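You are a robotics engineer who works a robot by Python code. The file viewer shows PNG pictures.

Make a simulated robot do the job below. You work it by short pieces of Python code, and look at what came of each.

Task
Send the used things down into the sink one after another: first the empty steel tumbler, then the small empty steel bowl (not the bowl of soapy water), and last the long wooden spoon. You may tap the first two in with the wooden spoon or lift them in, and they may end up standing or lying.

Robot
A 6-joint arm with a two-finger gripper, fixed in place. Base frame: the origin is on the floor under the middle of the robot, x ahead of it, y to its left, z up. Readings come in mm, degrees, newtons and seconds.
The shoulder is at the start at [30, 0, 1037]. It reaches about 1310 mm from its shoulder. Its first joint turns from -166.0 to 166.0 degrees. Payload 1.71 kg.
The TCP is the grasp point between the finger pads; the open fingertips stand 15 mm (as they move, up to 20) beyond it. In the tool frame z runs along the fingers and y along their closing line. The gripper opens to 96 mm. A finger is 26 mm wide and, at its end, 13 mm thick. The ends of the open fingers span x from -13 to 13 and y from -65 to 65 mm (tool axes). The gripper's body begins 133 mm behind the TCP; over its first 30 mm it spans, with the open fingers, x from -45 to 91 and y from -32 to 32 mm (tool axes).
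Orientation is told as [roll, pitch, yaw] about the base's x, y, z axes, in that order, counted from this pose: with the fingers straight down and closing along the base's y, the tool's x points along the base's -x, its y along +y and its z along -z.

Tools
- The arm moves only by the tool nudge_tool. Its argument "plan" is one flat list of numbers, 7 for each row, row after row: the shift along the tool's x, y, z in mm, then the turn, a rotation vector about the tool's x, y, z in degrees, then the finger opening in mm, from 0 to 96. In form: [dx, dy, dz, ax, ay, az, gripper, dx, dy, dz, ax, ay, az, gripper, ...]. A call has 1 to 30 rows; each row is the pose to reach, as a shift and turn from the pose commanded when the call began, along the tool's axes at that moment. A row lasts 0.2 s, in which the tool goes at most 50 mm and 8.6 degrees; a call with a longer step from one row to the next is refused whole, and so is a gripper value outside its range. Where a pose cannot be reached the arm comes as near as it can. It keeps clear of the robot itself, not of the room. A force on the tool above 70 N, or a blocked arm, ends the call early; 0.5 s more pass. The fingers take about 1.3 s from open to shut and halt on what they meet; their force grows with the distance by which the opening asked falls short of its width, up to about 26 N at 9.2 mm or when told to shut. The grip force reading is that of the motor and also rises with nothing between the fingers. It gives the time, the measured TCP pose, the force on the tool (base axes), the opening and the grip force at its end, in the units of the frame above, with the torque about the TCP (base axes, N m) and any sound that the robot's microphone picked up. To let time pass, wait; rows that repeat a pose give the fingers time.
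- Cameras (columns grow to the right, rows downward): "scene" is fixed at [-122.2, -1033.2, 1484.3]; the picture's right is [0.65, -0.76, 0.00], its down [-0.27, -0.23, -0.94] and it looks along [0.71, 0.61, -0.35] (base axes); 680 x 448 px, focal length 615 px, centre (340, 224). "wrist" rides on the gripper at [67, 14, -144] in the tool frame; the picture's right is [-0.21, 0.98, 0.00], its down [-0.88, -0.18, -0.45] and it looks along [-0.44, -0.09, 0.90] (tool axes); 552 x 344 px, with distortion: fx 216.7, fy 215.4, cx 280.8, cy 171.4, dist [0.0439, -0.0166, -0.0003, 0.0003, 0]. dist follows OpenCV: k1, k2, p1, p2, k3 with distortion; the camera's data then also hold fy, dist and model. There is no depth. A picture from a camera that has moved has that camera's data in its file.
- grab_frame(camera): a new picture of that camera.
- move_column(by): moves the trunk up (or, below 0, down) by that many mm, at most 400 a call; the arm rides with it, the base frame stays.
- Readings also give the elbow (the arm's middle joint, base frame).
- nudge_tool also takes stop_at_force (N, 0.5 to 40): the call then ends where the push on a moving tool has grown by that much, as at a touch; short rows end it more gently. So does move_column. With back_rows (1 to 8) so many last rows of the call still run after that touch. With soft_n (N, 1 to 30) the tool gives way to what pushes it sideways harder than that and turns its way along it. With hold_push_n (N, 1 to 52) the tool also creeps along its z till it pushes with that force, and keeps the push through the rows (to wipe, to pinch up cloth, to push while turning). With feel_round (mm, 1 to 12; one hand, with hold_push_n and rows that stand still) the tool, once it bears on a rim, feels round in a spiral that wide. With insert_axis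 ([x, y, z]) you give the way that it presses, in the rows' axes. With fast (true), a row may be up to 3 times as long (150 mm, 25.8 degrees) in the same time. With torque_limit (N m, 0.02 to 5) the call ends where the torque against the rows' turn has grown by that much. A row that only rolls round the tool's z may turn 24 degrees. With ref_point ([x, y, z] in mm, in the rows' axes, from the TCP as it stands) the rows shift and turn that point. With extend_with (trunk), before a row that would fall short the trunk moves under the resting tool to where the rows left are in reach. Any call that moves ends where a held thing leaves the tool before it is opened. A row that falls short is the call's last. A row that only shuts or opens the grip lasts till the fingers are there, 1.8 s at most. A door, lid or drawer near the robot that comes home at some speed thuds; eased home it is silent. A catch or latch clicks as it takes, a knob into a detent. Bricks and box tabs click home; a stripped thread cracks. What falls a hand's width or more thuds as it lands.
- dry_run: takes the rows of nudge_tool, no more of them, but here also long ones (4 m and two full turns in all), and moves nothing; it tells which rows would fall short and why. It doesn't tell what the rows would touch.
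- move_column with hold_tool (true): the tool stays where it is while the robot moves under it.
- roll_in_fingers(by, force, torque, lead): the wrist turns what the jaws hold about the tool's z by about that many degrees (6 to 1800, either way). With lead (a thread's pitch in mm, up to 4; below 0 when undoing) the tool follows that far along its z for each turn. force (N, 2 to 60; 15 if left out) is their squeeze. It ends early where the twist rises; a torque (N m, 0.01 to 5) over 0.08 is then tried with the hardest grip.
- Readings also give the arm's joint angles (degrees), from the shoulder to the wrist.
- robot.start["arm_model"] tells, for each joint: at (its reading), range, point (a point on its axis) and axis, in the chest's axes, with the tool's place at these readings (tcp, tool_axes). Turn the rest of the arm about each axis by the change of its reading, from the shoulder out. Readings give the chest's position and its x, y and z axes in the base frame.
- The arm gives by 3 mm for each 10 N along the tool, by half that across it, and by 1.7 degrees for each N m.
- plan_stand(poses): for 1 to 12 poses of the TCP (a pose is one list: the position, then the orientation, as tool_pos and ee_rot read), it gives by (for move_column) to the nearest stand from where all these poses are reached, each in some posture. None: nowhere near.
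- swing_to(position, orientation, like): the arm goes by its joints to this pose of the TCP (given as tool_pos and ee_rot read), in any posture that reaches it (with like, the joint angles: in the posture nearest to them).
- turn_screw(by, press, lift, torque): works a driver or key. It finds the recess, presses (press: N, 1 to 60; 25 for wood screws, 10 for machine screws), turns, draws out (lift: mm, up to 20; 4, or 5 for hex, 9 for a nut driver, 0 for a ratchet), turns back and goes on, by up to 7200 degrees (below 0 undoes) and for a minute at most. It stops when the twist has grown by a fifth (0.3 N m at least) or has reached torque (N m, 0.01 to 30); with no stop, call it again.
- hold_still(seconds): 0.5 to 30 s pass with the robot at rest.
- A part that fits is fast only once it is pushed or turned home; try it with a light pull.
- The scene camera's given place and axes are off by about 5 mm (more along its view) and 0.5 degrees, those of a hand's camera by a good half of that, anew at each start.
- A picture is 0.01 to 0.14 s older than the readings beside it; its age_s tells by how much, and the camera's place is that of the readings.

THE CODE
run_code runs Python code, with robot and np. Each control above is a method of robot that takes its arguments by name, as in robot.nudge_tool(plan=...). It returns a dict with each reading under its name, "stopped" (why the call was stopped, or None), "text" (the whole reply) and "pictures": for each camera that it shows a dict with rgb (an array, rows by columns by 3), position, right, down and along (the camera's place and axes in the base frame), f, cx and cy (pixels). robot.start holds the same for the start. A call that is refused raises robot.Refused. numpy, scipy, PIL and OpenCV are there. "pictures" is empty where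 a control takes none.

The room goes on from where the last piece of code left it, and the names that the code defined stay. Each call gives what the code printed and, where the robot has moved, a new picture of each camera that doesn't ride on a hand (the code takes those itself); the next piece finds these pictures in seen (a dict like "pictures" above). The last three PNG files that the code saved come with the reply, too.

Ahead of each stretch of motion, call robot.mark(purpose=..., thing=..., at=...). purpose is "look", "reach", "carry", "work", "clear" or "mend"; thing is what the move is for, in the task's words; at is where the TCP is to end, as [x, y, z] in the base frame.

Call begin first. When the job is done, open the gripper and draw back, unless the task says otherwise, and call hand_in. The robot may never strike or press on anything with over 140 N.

Request:
begin()

```text
The code runs in /workdir/runs/start0.
t: 0.0
tool_pos: [514.8, -263.5, 1136.3]
ee_rot: [0.0, 0.2, 0.0]
contact_force: [0.0, 0.3, 0.3]
torque: [0.02, -0.02, 0.02]
opening: 96.1
finger_force: 0.0
joint angles: [29.7, -0.8, 0.0, 107.6, 0.4, 89.3, -29.7]
elbow: [23.7, 7.0, 1534.6]
trunk travel left (down, up): [-204.0, 186.0]
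chest position: [17.4, 0.3, 1038.7]
chest axes: [[0.9999, -0.0002, -0.0156], [0.0002, 1.0, 0.0], [0.0156, 0.0, 0.9999]]
at 0 s; pictures: scene
```

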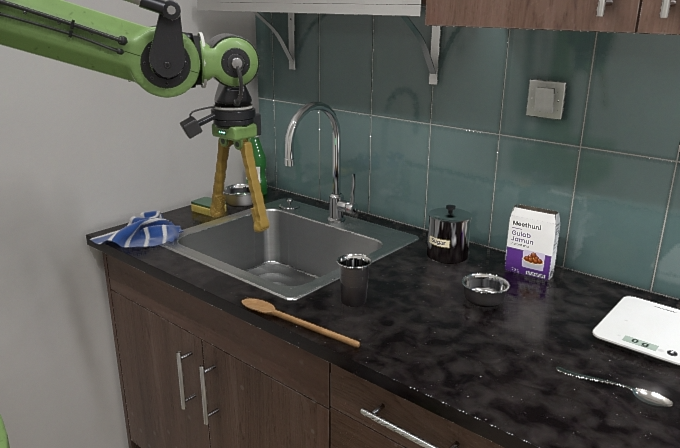

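```python
from PIL import Image
import cv2
print(robot.start.keys())
print(robot.start['text'])
print(robot.start['arm_model'])
s=robot.grab_frame(camera='scene'); w=robot.grab_frame(camera='wrist')
S=s['pictures']['scene']; W=w['pictures']['wrist']
print({k:v for k,v in S.items() if k!='rgb'}); print({k:v for k,v in W.items() if k!='rgb'})
Image.fromarray(S['rgb']).resize((2040,1344),Image.LANCZOS).save('s.png')
Image.fromarray(W['rgb']).resize((1656,1032),Image.LANCZOS).save('w.png')
```

```text
dict_keys(['stopped', 'text', 't', 'tool_pos', 'ee_rot', 'contact_force', 'torque', 'opening', 'finger_force', 'joint angles', 'elbow', 'trunk travel left (down, up)', 'chest position', 'chest axes', 'pictures', 'arm_model'])
t: 0.0
tool_pos: [514.8, -263.5, 1136.3]
ee_rot: [0.0, 0.2, 0.0]
contact_force: [0.0, 0.3, 0.3]
torque: [0.02, -0.02, 0.02]
opening: 96.1
finger_force: 0.0
joint angles: [29.7, -0.8, 0.0, 107.6, 0.4, 89.3, -29.7]
elbow: [23.7, 7.0, 1534.6]
trunk travel left (down, up): [-204.0, 186.0]
chest position: [17.4, 0.3, 1038.7]
chest axes: [[0.9999, -0.0002, -0.0156], [0.0002, 1.0, 0.0], [0.0156, 0.0, 0.9999]]
{'at': [29.67, -0.84, 0.0, 107.58, 0.37, 89.25, -29.65], 'range': [[-164.0, 164.0], [-52.0, 84.0], [0.0, 0.0], [28.0, 167.0], [-164.0, 164.0], [-115.0, 115.0], [-172.0, 172.0]], 'point': [[16.6, 0.0, -177.4], [13.8, 0.0, 0.6], [9.6, 1.1, 150.3], [-0.3, 3.6, 499.6], [383.5, -213.8, 366.4], [470.4, -263.3, 367.7], [472.3, -263.4, 302.8]], 'axis': [[0.0156, 0.0, -0.9999], [0.0, 0.0, 0.0], [0.0, 0.0, 0.0], [0.0, 0.0, 0.0], [0.8688, -0.495, 0.0136], [0.4948, 0.8689, 0.0142], [0.0301, -0.0008, -0.9996]], 'slides': [False, False, False, False, False, False, False], 'tcp': [478.0, -263.5, 115.8], 'tool_axes': [[-0.9996, 0.0003, -0.0301], [0.0003, 1.0, -0.0008], [0.0301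, -0.0008, -0.9996]]}
{'position': array([ -122.2, -1033.2,  1484.3]), 'right': array([ 0.6487, -0.7611,  0.    ]), 'down': array([-0.267 , -0.2276, -0.9364]), 'along': array([ 0.7127,  0.6074, -0.3509]), 'f': 615.4, 'cx': 340.0, 'cy': 224.0, 'age_s': 0.072}
{'position': array([ 446.7, -250.1, 1282.7]), 'right': array([ 2.065e-01,  9.784e-01, -4.000e-04]), 'down': array([ 0.8763, -0.1847,  0.4448]), 'along': array([ 0.4352, -0.0921, -0.8957]), 'f': 216.7, 'cx': 280.8, 'cy': 171.4, 'fy': 215.4, 'dist': array([ 0.0439, -0.0166, -0.0003,  0.0003,  0.    ]), 'model': 'radial', 'age_s': 0.021}
at 0 s; pictures: w.png
```

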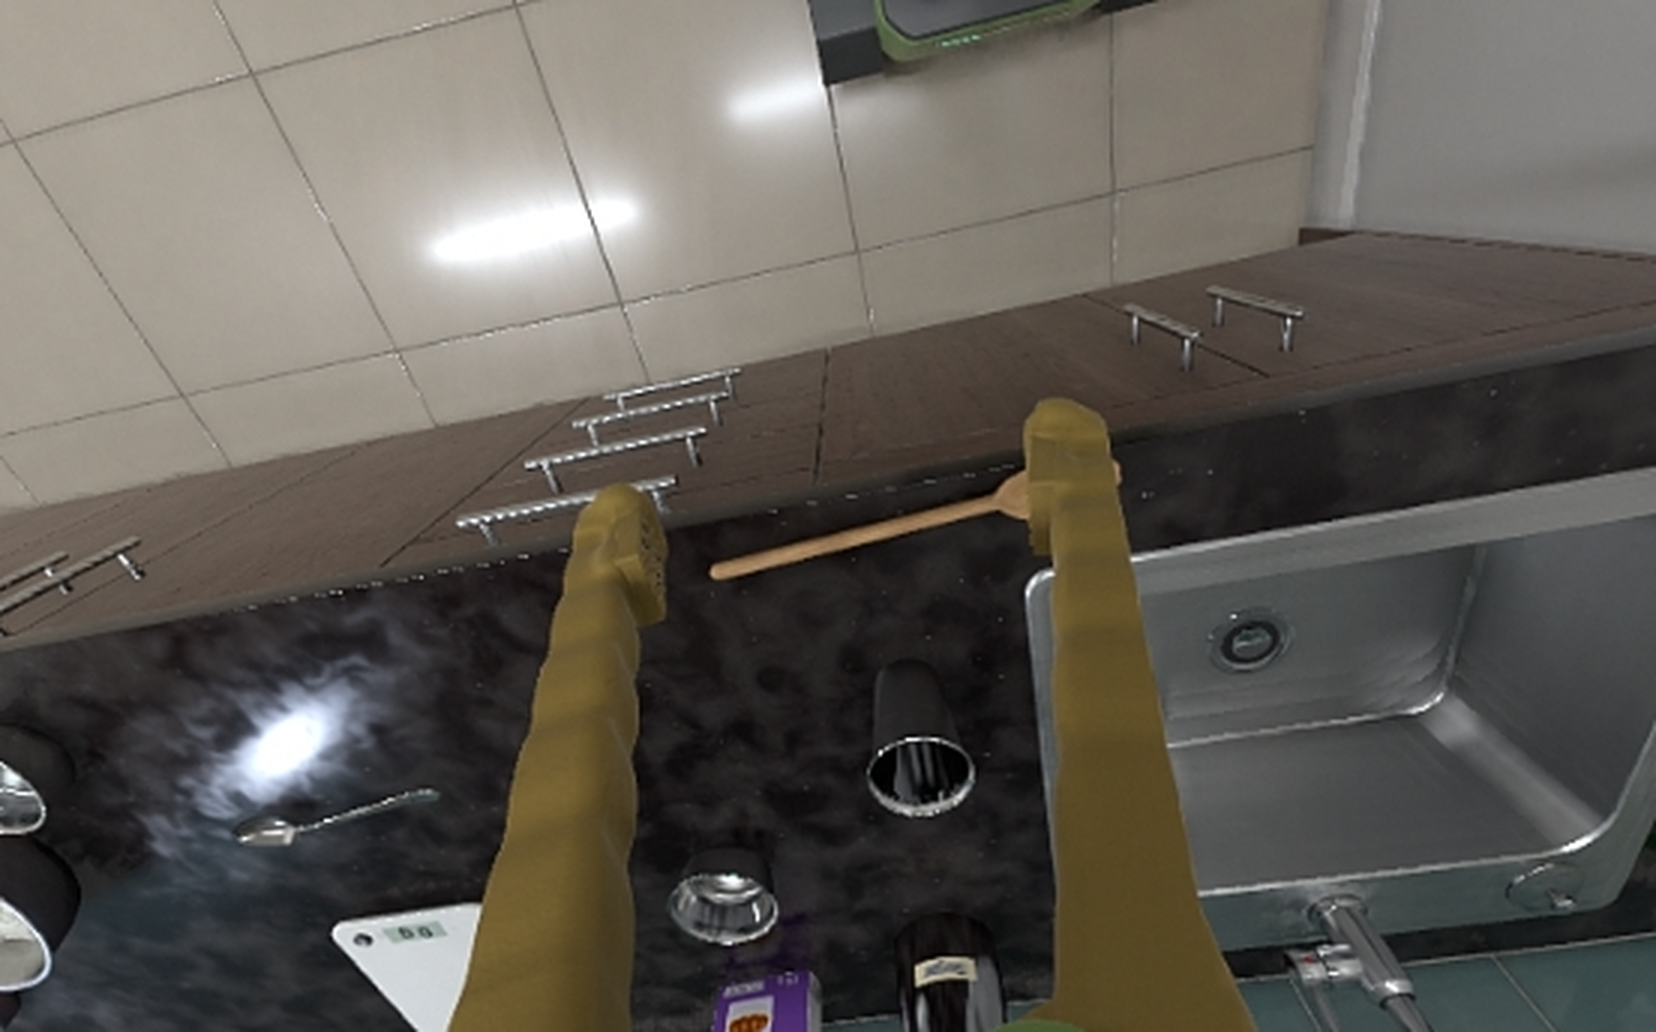

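View /workdir/runs/start0/s.png

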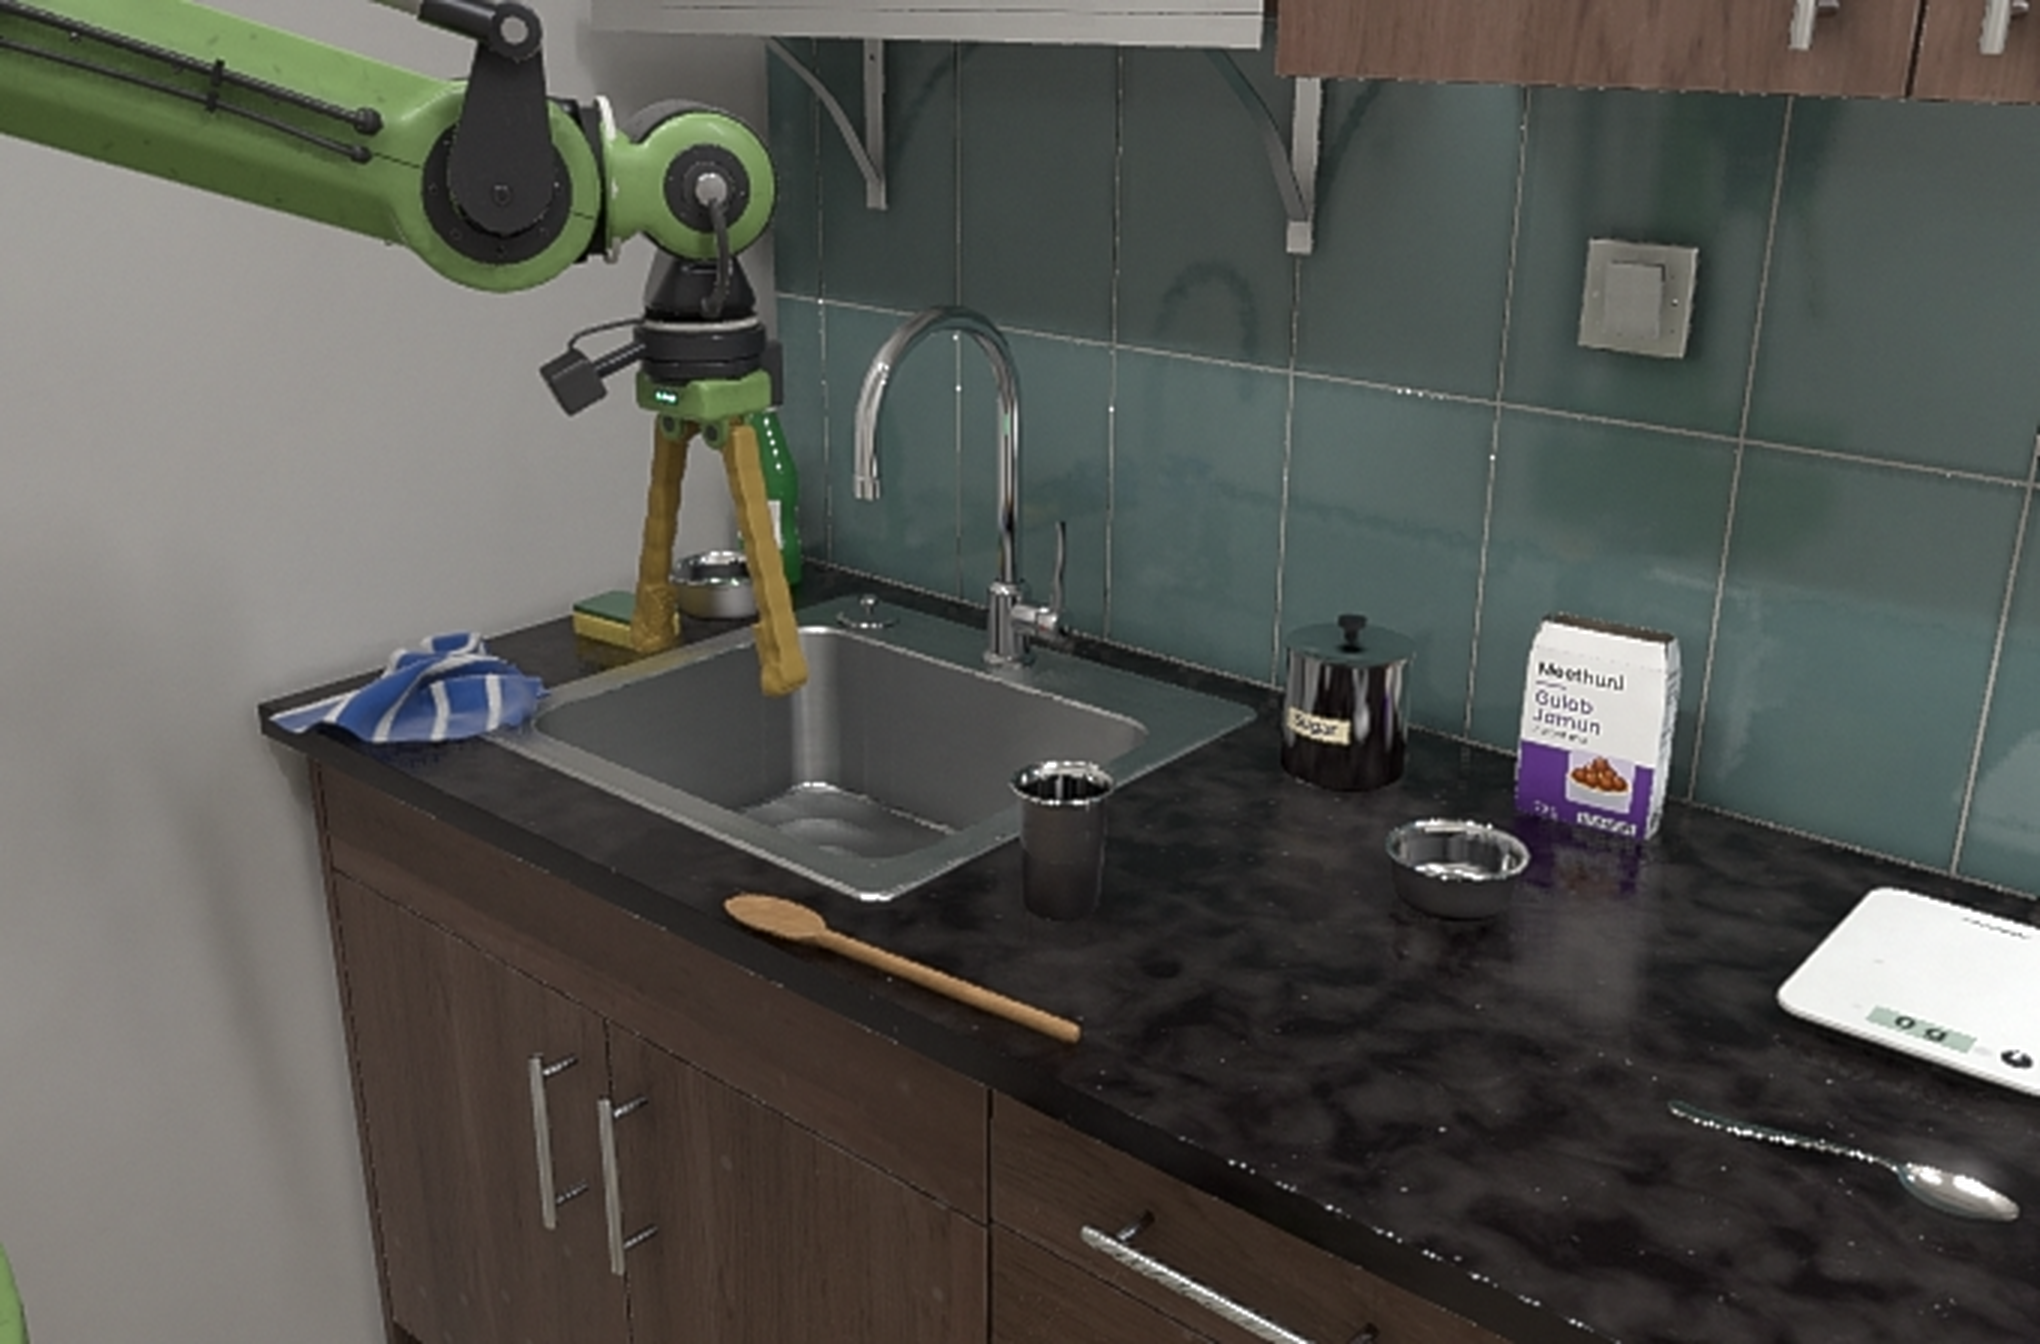

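```python
def ray(P,u,v):
    if 'dist' in P:
        K=np.array([[P['f'],0,P['cx']],[0,P['fy'],P['cy']],[0,0,1]])
        x,y=cv2.undistortPoints(np.array([[[u,v]]],float),K,np.array(P['dist']))[0,0]
    else:
        x=(u-P['cx'])/P['f']; y=(v-P['cy'])/P['f']
    d=P['along']+x*P['right']+y*P['down']
    return np.array(P['position']),d/np.linalg.norm(d)
def onz(P,u,v,z):
    o,d=ray(P,u,v); return o+d*(z-o[2])/d[2]
def tri(*obs):
    A=np.zeros((3,3));b=np.zeros(3);R=[]
    for P,u,v in obs:
        o,d=ray(P,u,v);M=np.eye(3)-np.outer(d,d);A+=M;b+=M@o;R.append((o,M))
    p=np.linalg.solve(A,b)
    return p.round(1),[round(np.linalg.norm(M@(p-o)),1) for o,M in R]
def proj(P,p):
    q=np.atleast_2d(p)-P['position']
    x=q@P['right']/(q@P['along']);y=q@P['down']/(q@P['along'])
    if 'dist' in P:
        k1,k2,p1,p2,k3=P['dist'];r=x*x+y*y;f=1+k1*r+k2*r*r+k3*r**3
        x,y=x*f+2*p1*x*y+p2*(r+2*x*x),y*f+p1*(r+2*y*y)+2*p2*x*y
    return np.c_[x*P['f']+P['cx'],y*P.get('fy',P['f'])+P['cy']]
def crop(P,box,k,name):
    im=Image.fromarray(P['rgb']).crop(box); im.resize((im.width*k,im.height*k),Image.BICUBIC).save(name)
np.set_printoptions(suppress=True,precision=2)
for n,a,b in [('spoon end',(1078,1034),(712,572)),('spoon neck',(828,938),(997,503)),('spoon tip',(724,905),(1120,475)),('tumbler rim',(1062,781),(921,775)),('bowl rim',(1458,848),(724,907)),('steel spoon end',(1670,1107),(438,794)),('steel tip',(2018,1212),(233,833)),('plug',(867,603),(1563,903)),('tap base',(1008,660),(1338,910)),('scale btn',(2018,1058),(362,939)),('sugar',(1317,727),(944,970)),('sinkcorner',(872,899),(1034,578))]:
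    print(n,tri((S,a[0]/3,a[1]/3),(W,b[0]/3,b[1]/3)))
crop(S,(320,235,530,325),8,'a.png');crop(W,(200,200,350,330),9,'b.png');crop(W,(330,130,552,344),6,'c.png')
```

```text
spoon end (array([ 679.5, -400.4,  857. ]), [np.float64(1.9), np.float64(1.9)])
spoon neck (array([ 669.7, -181.3,  851.2]), [np.float64(1.0), np.float64(1.0)])
spoon tip (array([658.9, -91.9, 853.3]), [np.float64(6.9), np.float64(6.9)])
tumbler rim (array([ 819.8, -271.9,  949.5]), [np.float64(2.5), np.float64(2.5)])
bowl rim (array([1018.6, -484.7,  890.1]), [np.float64(2.5), np.float64(2.5)])
steel spoon end (array([ 858.2, -715.7,  850.8]), [np.float64(4.0), np.float64(4.0)])
steel tip (array([ 853.7, -905.2,  866.3]), [np.float64(0.8), np.float64(0.8)])
plug (array([1197.3,  301.2,  867.9]), [np.float64(6.4), np.float64(6.4)])
tap base (array([1204.3,  109.6,  846.6]), [np.float64(5.8), np.float64(5.8)])
scale btn (array([1016.3, -866.1,  869.7]), [np.float64(2.7), np.float64(2.7)])
sugar (array([1131.2, -294.4,  902.9]), [np.float64(4.9), np.float64(4.9)])
sinkcorner (array([ 739.5, -158.7,  848.3]), [np.float64(3.6), np.float64(3.6)])
at 0 s; pictures: a.png, b.png, c.png
```

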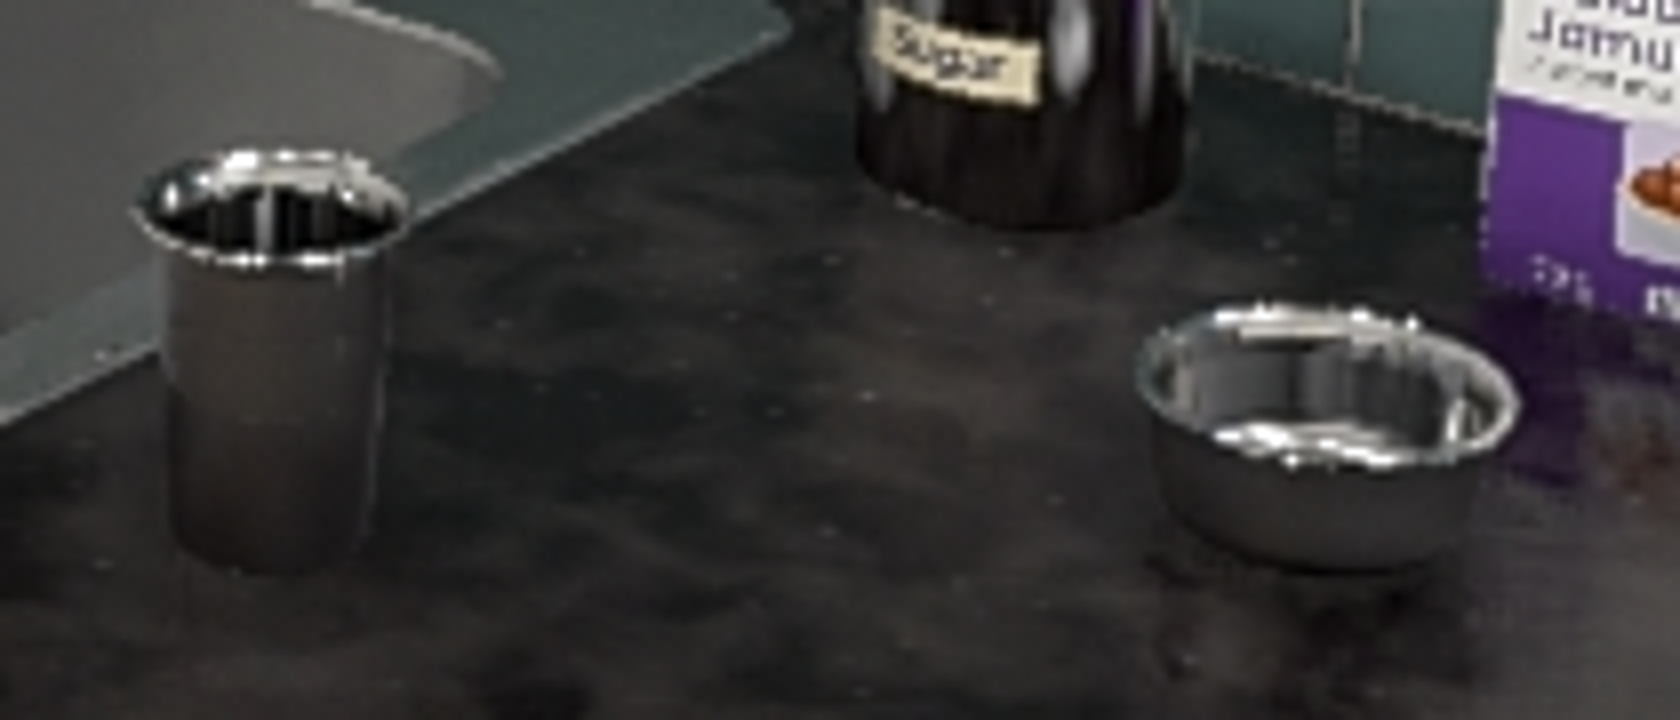

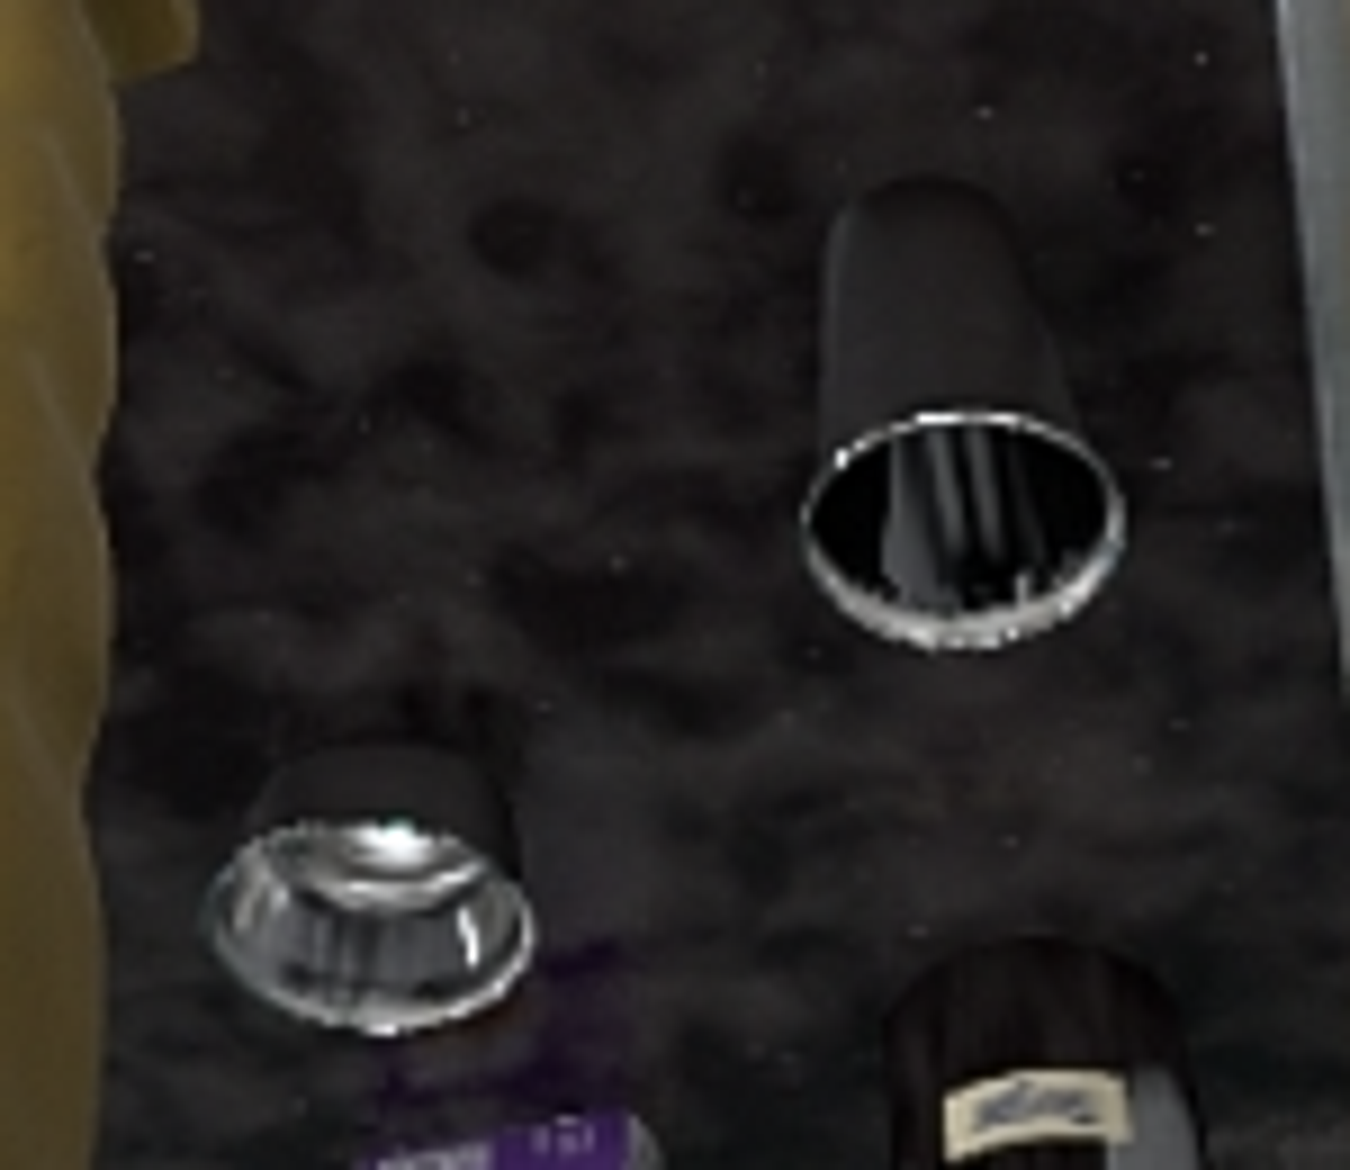

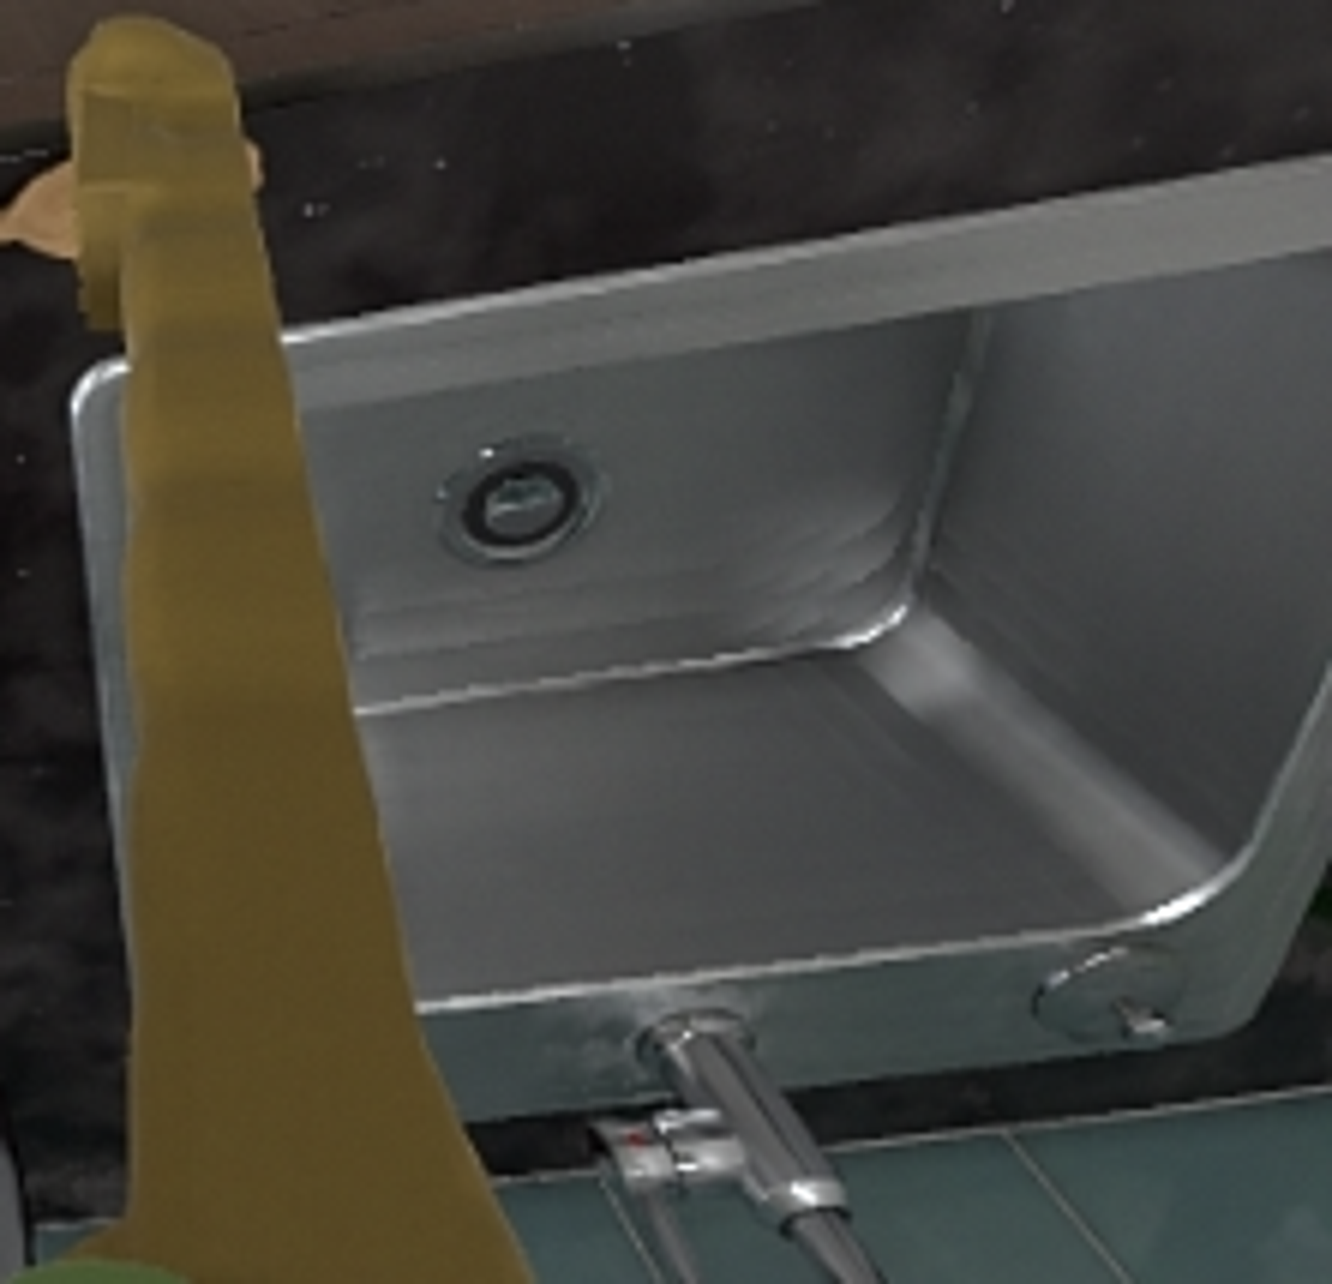

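```python
for n,a in [('inner L',(535,722)),('inner front',(860,857)),('inner right',(1146,735)),('inner back',(815,627)),('fe',(690,795)),('be',(1000,680)),('le',(660,672)),('re',(980,820)),('cfront',(1240,1165)),('cfront2',(600,868)),('wall',(1690,800))]:
    print(n,onz(S,a[0]/3,a[1]/3,850))
for n,a in [('fe',(600,365)),('fe',(1200,268)),('be',(600,990)),('be',(1000,942)),('le',(1320,690))]:
    print('w',n,onz(W,330+a[0]/6,130+a[1]/6,850))
print('floor corner',tri((S,815/3,785/3),(W,330+890/6,130+625/6)))
for z in (640,660,680,700): print(z,'drain',onz(W,330+522/6,130+503/6,z),'backfloor',onz(W,330+600/6,130+680/6,z), onz(W,330+945/6,130+450/6,z))
for n,a in [('spout',(867,497)),('arch',(950,308)),('riser',(1012,450)),('lever',(1062,522))]:
    o,d=ray(S,a[0]/3,a[1]/3); print(n,o+d*(110-o[1])/d[1])
from scipy.optimize import least_squares
def fitrim(obs,x0):
    def r(x):
        out=[]
        for P,pts in obs:
            for u,v in pts:
                p=onz(P,u,v,x[2]); out.append(np.hypot(*(p[:2]-x[:2]))-x[3])
        return out
    o=least_squares(r,x0); return o.x,np.round(o.fun,1)
cs=lambda L,x,y,k:[(x+a/k,y+b/k) for a,b in L]
tS=cs([(132,208),(412,208),(275,150),(270,266),(170,247),(375,247),(180,165),(370,168)],320,235,8)
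tW=cs([(800,525),(1126,520),(960,410),(960,650),(838,453),(1080,445),(1078,612),(850,615)],200,200,9)
bS=cs([(1135,370),(1522,402),(1310,305),(1350,468),(1190,435),(1480,452),(1195,320),(1460,338)],320,235,8)
bW=cs([(205,920),(538,935),(360,820),(380,1035),(260,1000),(490,1005),(260,843),(480,853)],200,200,9)
print(fitrim([(S,tS),(W,tW)],[820,-272,950,37]));print(fitrim([(S,bS),(W,bW)],[1018,-485,890,50]))
print('tumbler base front',onz(S,320+270/8,235+576/8,848),'bowl',onz(S,320+1320/8,235+575/8,848))
for n,a in [('cab bottom corner',(1277,75)),('cab',(1910,97)),('shelf',(1260,48)),('shelf l',(595,28))]:
    o,d=ray(S,a[0]/3,a[1]/3); print(n,[o+d*(x-o[0])/d[0] for x in (930,980,1030)])
for n,a in [('bracket',(1300,252)),('bracket',(1307,78)),('bracket2',(875,208)),('br2 top',(875,40))]:
    o,d=ray(S,a[0]/3,a[1]/3); print(n,o+d*(1275-o[0])/d[0])
```

```text
inner L [779.8  317.43 850.  ]
inner front [ 775.95 -105.35  850.  ]
inner right [1116.83 -125.81  850.  ]
inner back [1129.05  315.26  850.  ]
fe [766.37  84.54 850.  ]
be [1136.75   65.18  850.  ]
le [937.45 333.03 850.  ]
re [ 886.27 -131.34  850.  ]
cfront [ 636.39 -551.97  850.  ]
cfront2 [633.9   32.23 850.  ]
wall [1295.83 -552.07  850.  ]
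w fe [776.5   29.59 850.  ]
w fe [777.02 235.2  850.  ]
w be [1159.56   59.07  850.  ]
w be [1158.57  244.06  850.  ]
w le [1011.15  344.24  850.  ]
floor corner (array([1141.9,  334.5,  661.6]), [np.float64(3.9), np.float64(3.9)])
640 drain [1028.57  128.81  640.  ] backfloor [1184.94  184.98  640.  ] [1036.74  361.93  640.  ]
660 drain [1010.47  117.02  660.  ] backfloor [1161.97  171.44  660.  ] [1018.37  342.89  660.  ]
680 drain [992.36 105.23 680.  ] backfloor [1139.   157.9  680. ] [1000.01  323.84  680.  ]
700 drain [974.25  93.44 700.  ] backfloor [1116.02  144.36  700.  ] [981.65 304.8  700.  ]
spout [1008.12  110.   1051.27]
arch [1121.06  110.   1205.22]
riser [1207.21  110.   1057.35]
lever [1285.06  110.    968.06]
(array([ 825.83, -271.5 ,  945.11,   38.77]), array([ 4.1, -6. , -2.8,  2.6,  4.8, -2.7,  0.3, -6.5,  1.3, -0.9, -4.5,
        7.2, -1.3, -4.6,  4.5,  4.5]))
(array([1024.09, -487.17,  887.69,   52.56]), array([ 5.8, -6.2, -5.9,  3.7,  9.4, -0.7, -1.7, -8.1,  0.4,  0.6, -6.6,
        9. ,  5.6,  5.2, -4.9, -5.7]))
tumbler base front [ 799.44 -286.89  848.  ] bowl [ 984.43 -503.06  848.  ]
cab bottom corner [array([ 930.  , -352.85, 1427.39]), array([ 980.  , -320.52, 1424.69]), array([1030.  , -288.19, 1421.98])]
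cab [array([ 930.  , -737.65, 1428.06]), array([ 980.  , -723.61, 1425.38]), array([1030.  , -709.57, 1422.71])]
shelf [array([ 930. , -339. , 1443.5]), array([ 980.  , -306.01, 1441.56]), array([1030.  , -273.03, 1439.62])]
shelf l [array([ 930.  ,  348.35, 1445.42]), array([ 980.  ,  414.01, 1443.57]), array([1030.  ,  479.66, 1441.72])]
bracket [1275.   -161.78 1263.34]
bracket [1275.   -159.71 1407.22]
bracket2 [1275.    355.42 1262.78]
br2 top [1275.    349.04 1428.  ]
at 0 s; pictures: none, as the robot has not moved
```

```python
from scipy.spatial.transform import Rotation as Rot, Slerp
R0=np.diag([-1.,1,-1])
def RR(e): return Rot.from_euler('xyz',e,degrees=True).as_matrix()@R0
last=robot.start
def path(p0,wps,rad):
    P=[np.array(p0,float)]+[np.array(w,float) for w in wps]
    out=[P[0]]
    for i in range(1,len(P)-1):
        a,b,c=P[i-1],P[i],P[i+1]
        la,lc=np.linalg.norm(a-b),np.linalg.norm(c-b)
        ra=min(rad,la*(0.8 if i==1 else 0.5)); rc=min(rad,lc*(0.8 if i==len(P)-2 else 0.5))
        A=b+(a-b)/la*ra; C=b+(c-b)/lc*rc
        for t in np.linspace(0,1,20): out.append((1-t)**2*A+2*t*(1-t)*b+t*t*C)
    out.append(P[-1]); out=np.array(out)
    s=np.r_[0,np.cumsum(np.linalg.norm(np.diff(out,axis=0),axis=1))]
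    return out,s
def rows(wps,e,g,step=38,rad=60,rw=(0,1),g0=None,gw=(0,1),nmin=3):
    p0=np.array(last['tool_pos'],float); Ra=RR(last['ee_rot'])
    rv=Rot.from_matrix(Ra.T@RR(e)).as_rotvec(degrees=True) if e is not None else np.zeros(3)
    pts,s=path(p0,wps,rad)
    for n in range(nmin,31):
        t=(np.arange(n)+.5); v=np.minimum(1,np.minimum(t,n-t)/3.0); f=np.cumsum(v)/v.sum()
        P=np.c_[[np.interp(f*s[-1],s,pts[:,k]) for k in range(3)]].T
        fr=np.clip((f-rw[0])/(rw[1]-rw[0]),0,1)
        if np.diff(np.r_[0,f]).max()*s[-1]<=step and np.diff(np.r_[0,fr]).max()*np.linalg.norm(rv)<=8.2: break
    G=np.full(n,float(g)) if g0 is None else g0+(g-g0)*np.clip((f-gw[0])/(gw[1]-gw[0]),0,1)
    return np.c_[(P-p0)@Ra,np.outer(fr,rv),G]
def run(r,**k):
    global last
    last=robot.nudge_tool(plan=[float(x) for x in np.ravel(r)],**k); print(last['text']); return last
def dry(r): print(robot.dry_run(plan=[float(x) for x in np.ravel(r)])['text'])
def wpic(name='w.png'):
    P=robot.grab_frame(camera='wrist')['pictures']['wrist']
    Image.fromarray(P['rgb']).resize((1656,1032),Image.BICUBIC).save(name); return P
print(robot.plan_stand(poses=[[822,-272,940,0,0,0],[925,-55,760,0,0,0],[1020,-533,875,0,0,0],[1020,-533,960,0,0,0],[1050,-50,690,0,0,0],[672,-235,865,0,0,90],[845,130,680,0,0,90],[672,-235,865,0,0,-90],[845,130,680,0,0,-90]])['text'])
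r=rows([[780,-271,1075],[822,-272,1005]],[0,0,0],96); dry(r)
robot.mark(purpose='reach',thing='empty steel tumbler',at=[822,-272,940])
run(r); W1=wpic()
```

```text
by: None
every row is in reach
t: 3.6
tool_pos: [818.9, -272.6, 1009.3]
ee_rot: [-0.1, -0.1, -0.1]
contact_force: [0.5, 0.3, -0.4]
torque: [0.01, -0.01, 0.0]
opening: 96.1
finger_force: 0.1
joint angles: [19.5, 35.2, 0.0, 111.9, 0.2, 89.0, -19.5]
elbow: [302.3, -95.1, 1445.6]
joints allow a turn about the tool's z of: [190.0, -150.0]
trunk travel left (down, up): [-204.0, 186.0]
chest position: [17.4, 0.3, 1038.7]
chest axes: [[0.9999, -0.0002, -0.0156], [0.0002, 1.0, 0.0], [0.0156, 0.0, 0.9999]]
at 4 s; pictures: scene, w.png
```

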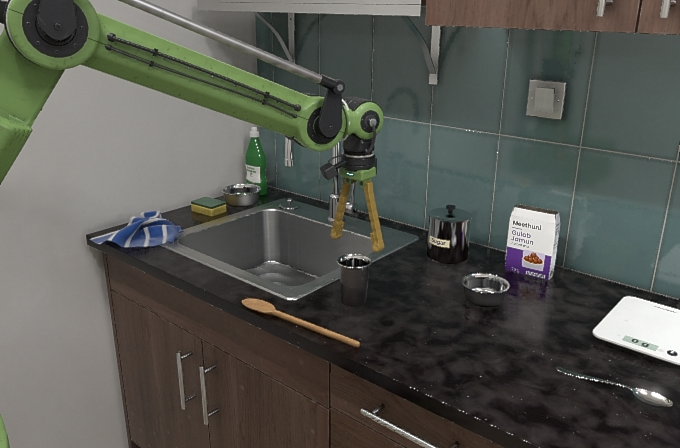

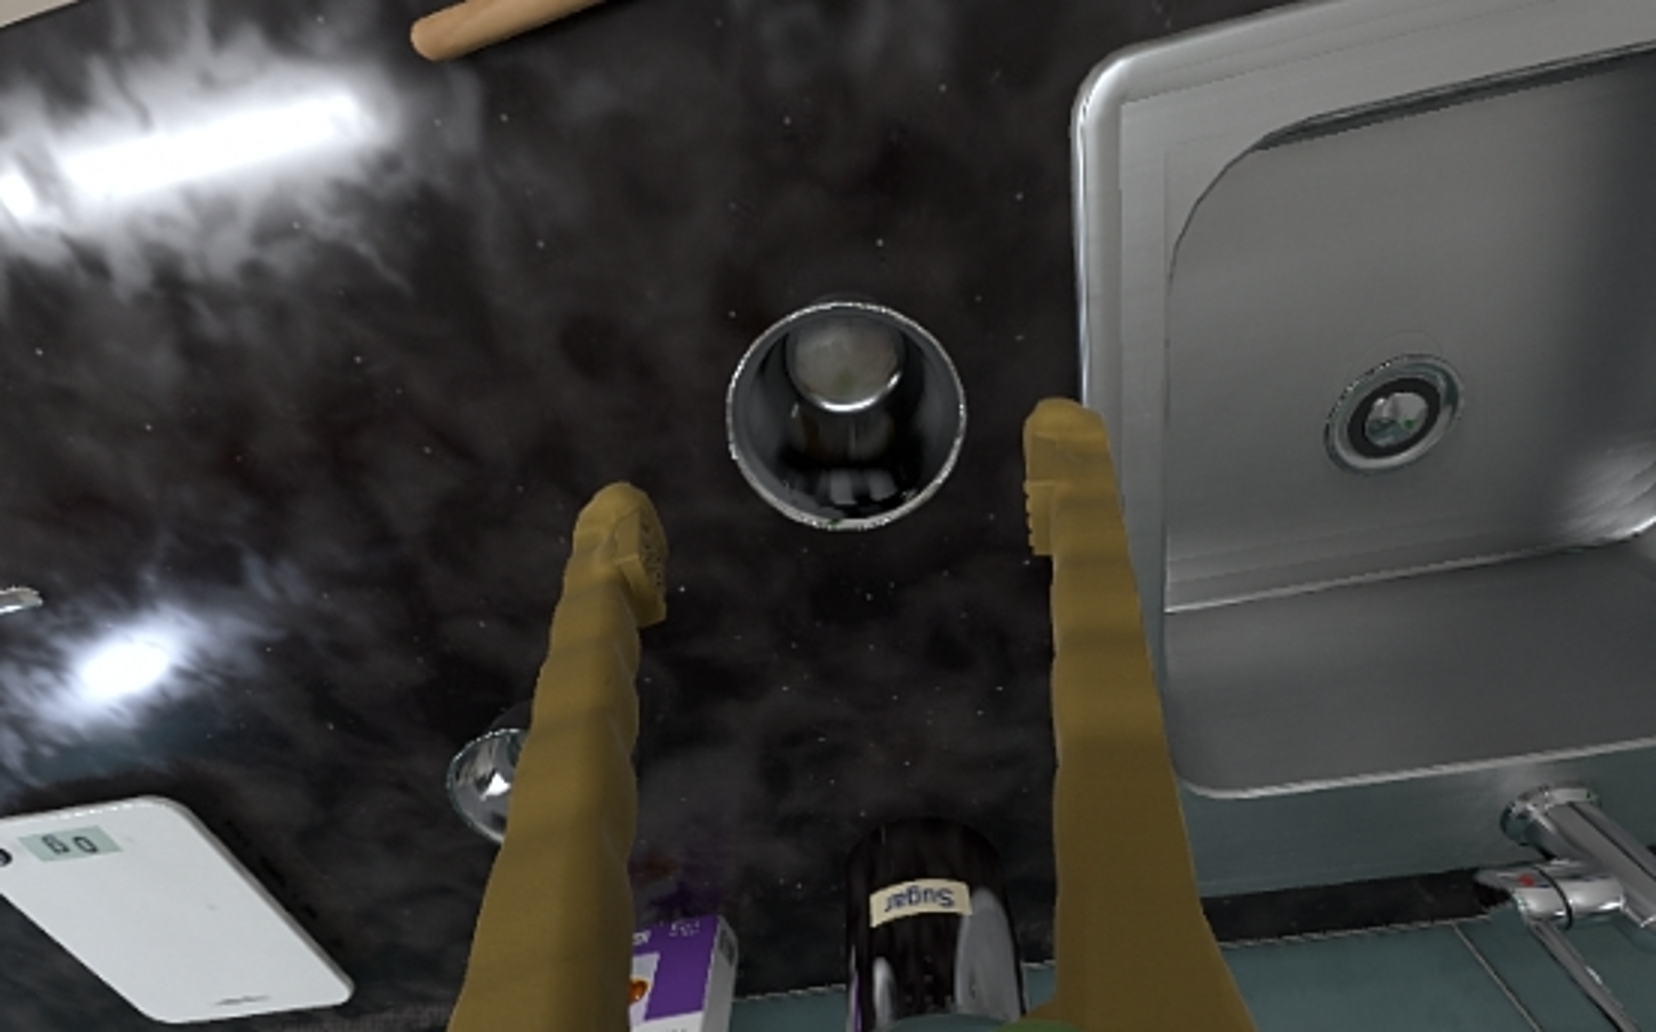

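```python
g=robot.grab_frame(camera='wrist'); print(g['text'], W1['position'],g['pictures']['wrist']['position'])
t1=cs([(726,415),(966,412),(846,301),(846,531),(762,333),(930,331),(932,493),(762,496)],0,0,3)
print(fitrim([(W1,t1),(W,tW)],[820,-272,950,37]));print(fitrim([(W1,t1),(S,tS)],[820,-272,950,37]))
print('drain',tri((W,330+522/6,130+503/6),(W1,1395/3,417/3)))
print('spoon end',tri((W,712/3,572/3),(W1,418/3,42/3)))
print('sink corner',tri((W,1034/3,578/3),(W1,1092/3,70/3)))
print('steel spoon',tri((W,438/3,794/3),(W1,42/3,598/3)))
print('red',tri((W,330+637/6,130+1138/6),(W1,1526/3,881/3)))
for a in [(1170,300),(1165,600),(1400,95),(1640,43),(1400,771),(1640,740),(1215,180),(1190,785)]: print(a,onz(W1,a[0]/3,a[1]/3,850))
for p in [[822,-272,940,0,0,0],[925,-55,760,0,0,0],[1020,-533,875,0,0,0],[1020,-533,960,0,0,0],[1020,-440,875,0,0,0],[1020,-440,960,0,0,0],[978,-466,875,0,0,65],[978,-466,960,0,0,65],[1050,-50,690,0,0,0],[1050,-50,950,0,0,0],[672,-235,865,0,0,90],[845,130,680,0,0,90],[672,-235,865,0,0,-90],[845,130,680,0,0,-90],[1000,-528,875,0,-15,-25],[1000,-528,950,0,-15,-25]]:
    print(p,robot.plan_stand(poses=[p])['text'])
```

```text
taken [ 750.8 -259.6 1154. ] [ 750.8 -259.6 1154. ]
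(array([ 815.28, -272.39,  959.03,   37.62]), array([-0.4, -0. , -0.3,  0.2, -0.2,  0.3, -0.6, -0.7,  0.1, -0.4,  0.5,
        1.1,  1. , -0.6,  0.5, -0.6]))
(array([ 818.39, -272.32,  946.78,   38.7 ]), array([ 1.4,  0.5, -0.2,  2.6,  0.6,  0.4,  0.9,  1.8, -0.2, -2.1, -0.6,
       -0.3,  0. , -1.9, -1. , -1.9]))
drain (array([980.1,  97.5, 694. ]), [np.float64(0.5), np.float64(0.5)])
spoon end (array([ 675.5, -397.5,  867.8]), [np.float64(0.2), np.float64(0.2)])
sink corner (array([ 732.5, -163. ,  864.4]), [np.float64(0.3), np.float64(0.3)])
steel spoon (array([ 855.4, -710.8,  859.9]), [np.float64(0.5), np.float64(0.5)])
red (array([1172.5,   40.3,  911.5]), [np.float64(0.4), np.float64(0.4)])
(1170, 300) [ 824.65 -127.01  850.  ]
(1165, 600) [ 988.09 -127.53  850.  ]
(1400, 95) [765.5  -42.73 850.  ]
(1640, 43) [766.08  43.93 850.  ]
(1400, 771) [1150.05   15.41  850.  ]
(1640, 740) [1151.65  153.47  850.  ]
(1215, 180) [ 780.28 -110.32  850.  ]
(1190, 785) [1138.12 -111.9   850.  ]
[822, -272, 940, 0, 0, 0] by: 0.0
[925, -55, 760, 0, 0, 0] by: 0.0
[1020, -533, 875, 0, 0, 0] by: None
[1020, -533, 960, 0, 0, 0] by: None
[1020, -440, 875, 0, 0, 0] by: None
[1020, -440, 960, 0, 0, 0] by: None
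[978, -466, 875, 0, 0, 65] by: None
[978, -466, 960, 0, 0, 65] by: None
[1050, -50, 690, 0, 0, 0] by: None
[1050, -50, 950, 0, 0, 0] by: None
[672, -235, 865, 0, 0, 90] by: 0.0
[845, 130, 680, 0, 0, 90] by: 0.0
[672, -235, 865, 0, 0, -90] by: 0.0
[845, 130, 680, 0, 0, -90] by: 0.0
[1000, -528, 875, 0, -15, -25] by: None
[1000, -528, 950, 0, -15, -25] by: None
at 4 s; pictures: scene
```

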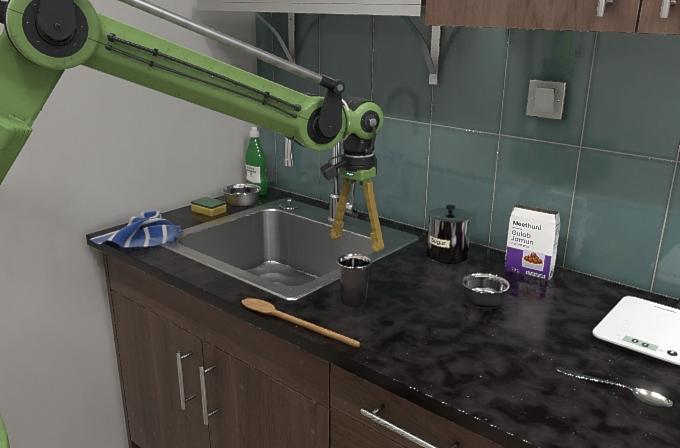

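```python
S1=seen['scene']
crop(S1,(265,90,395,260),8,'a.png')
for tilt in (0,10,15,20,25,30):
    az=-26.4
    Rm=Rot.from_euler('z',az,degrees=True)*Rot.from_euler('y',-tilt,degrees=True)*Rot.from_euler('z',-90,degrees=True)
    e=list(Rm.as_euler('xyz',degrees=True))
    print(tilt,np.round(e,1),[robot.plan_stand(poses=[[966,-462,z]+e])['text'] for z in (880,950,990)])
for p in [[935,235,770,0,0,0],[935,235,1010,0,0,0]]: print(robot.plan_stand(poses=[p])['text'])
```

```text
0 [   0.     0.  -116.4] ['by: None', 'by: None', 'by: None']
10 [  10.     0.  -116.4] ['by: 0.0', 'by: 100.0', 'by: 100.0']
15 [  15.    -0.  -116.4] ['by: 0.0', 'by: 100.0', 'by: 100.0']
20 [  20.     0.  -116.4] ['by: 0.0', 'by: 100.0', 'by: 100.0']
25 [  25.    -0.  -116.4] ['by: 0.0', 'by: 100.0', 'by: 100.0']
30 [  30.     0.  -116.4] ['by: 0.0', 'by: 100.0', 'by: 100.0']
by: 0.0
by: 100.0
at 4 s; pictures: scene, a.png
```

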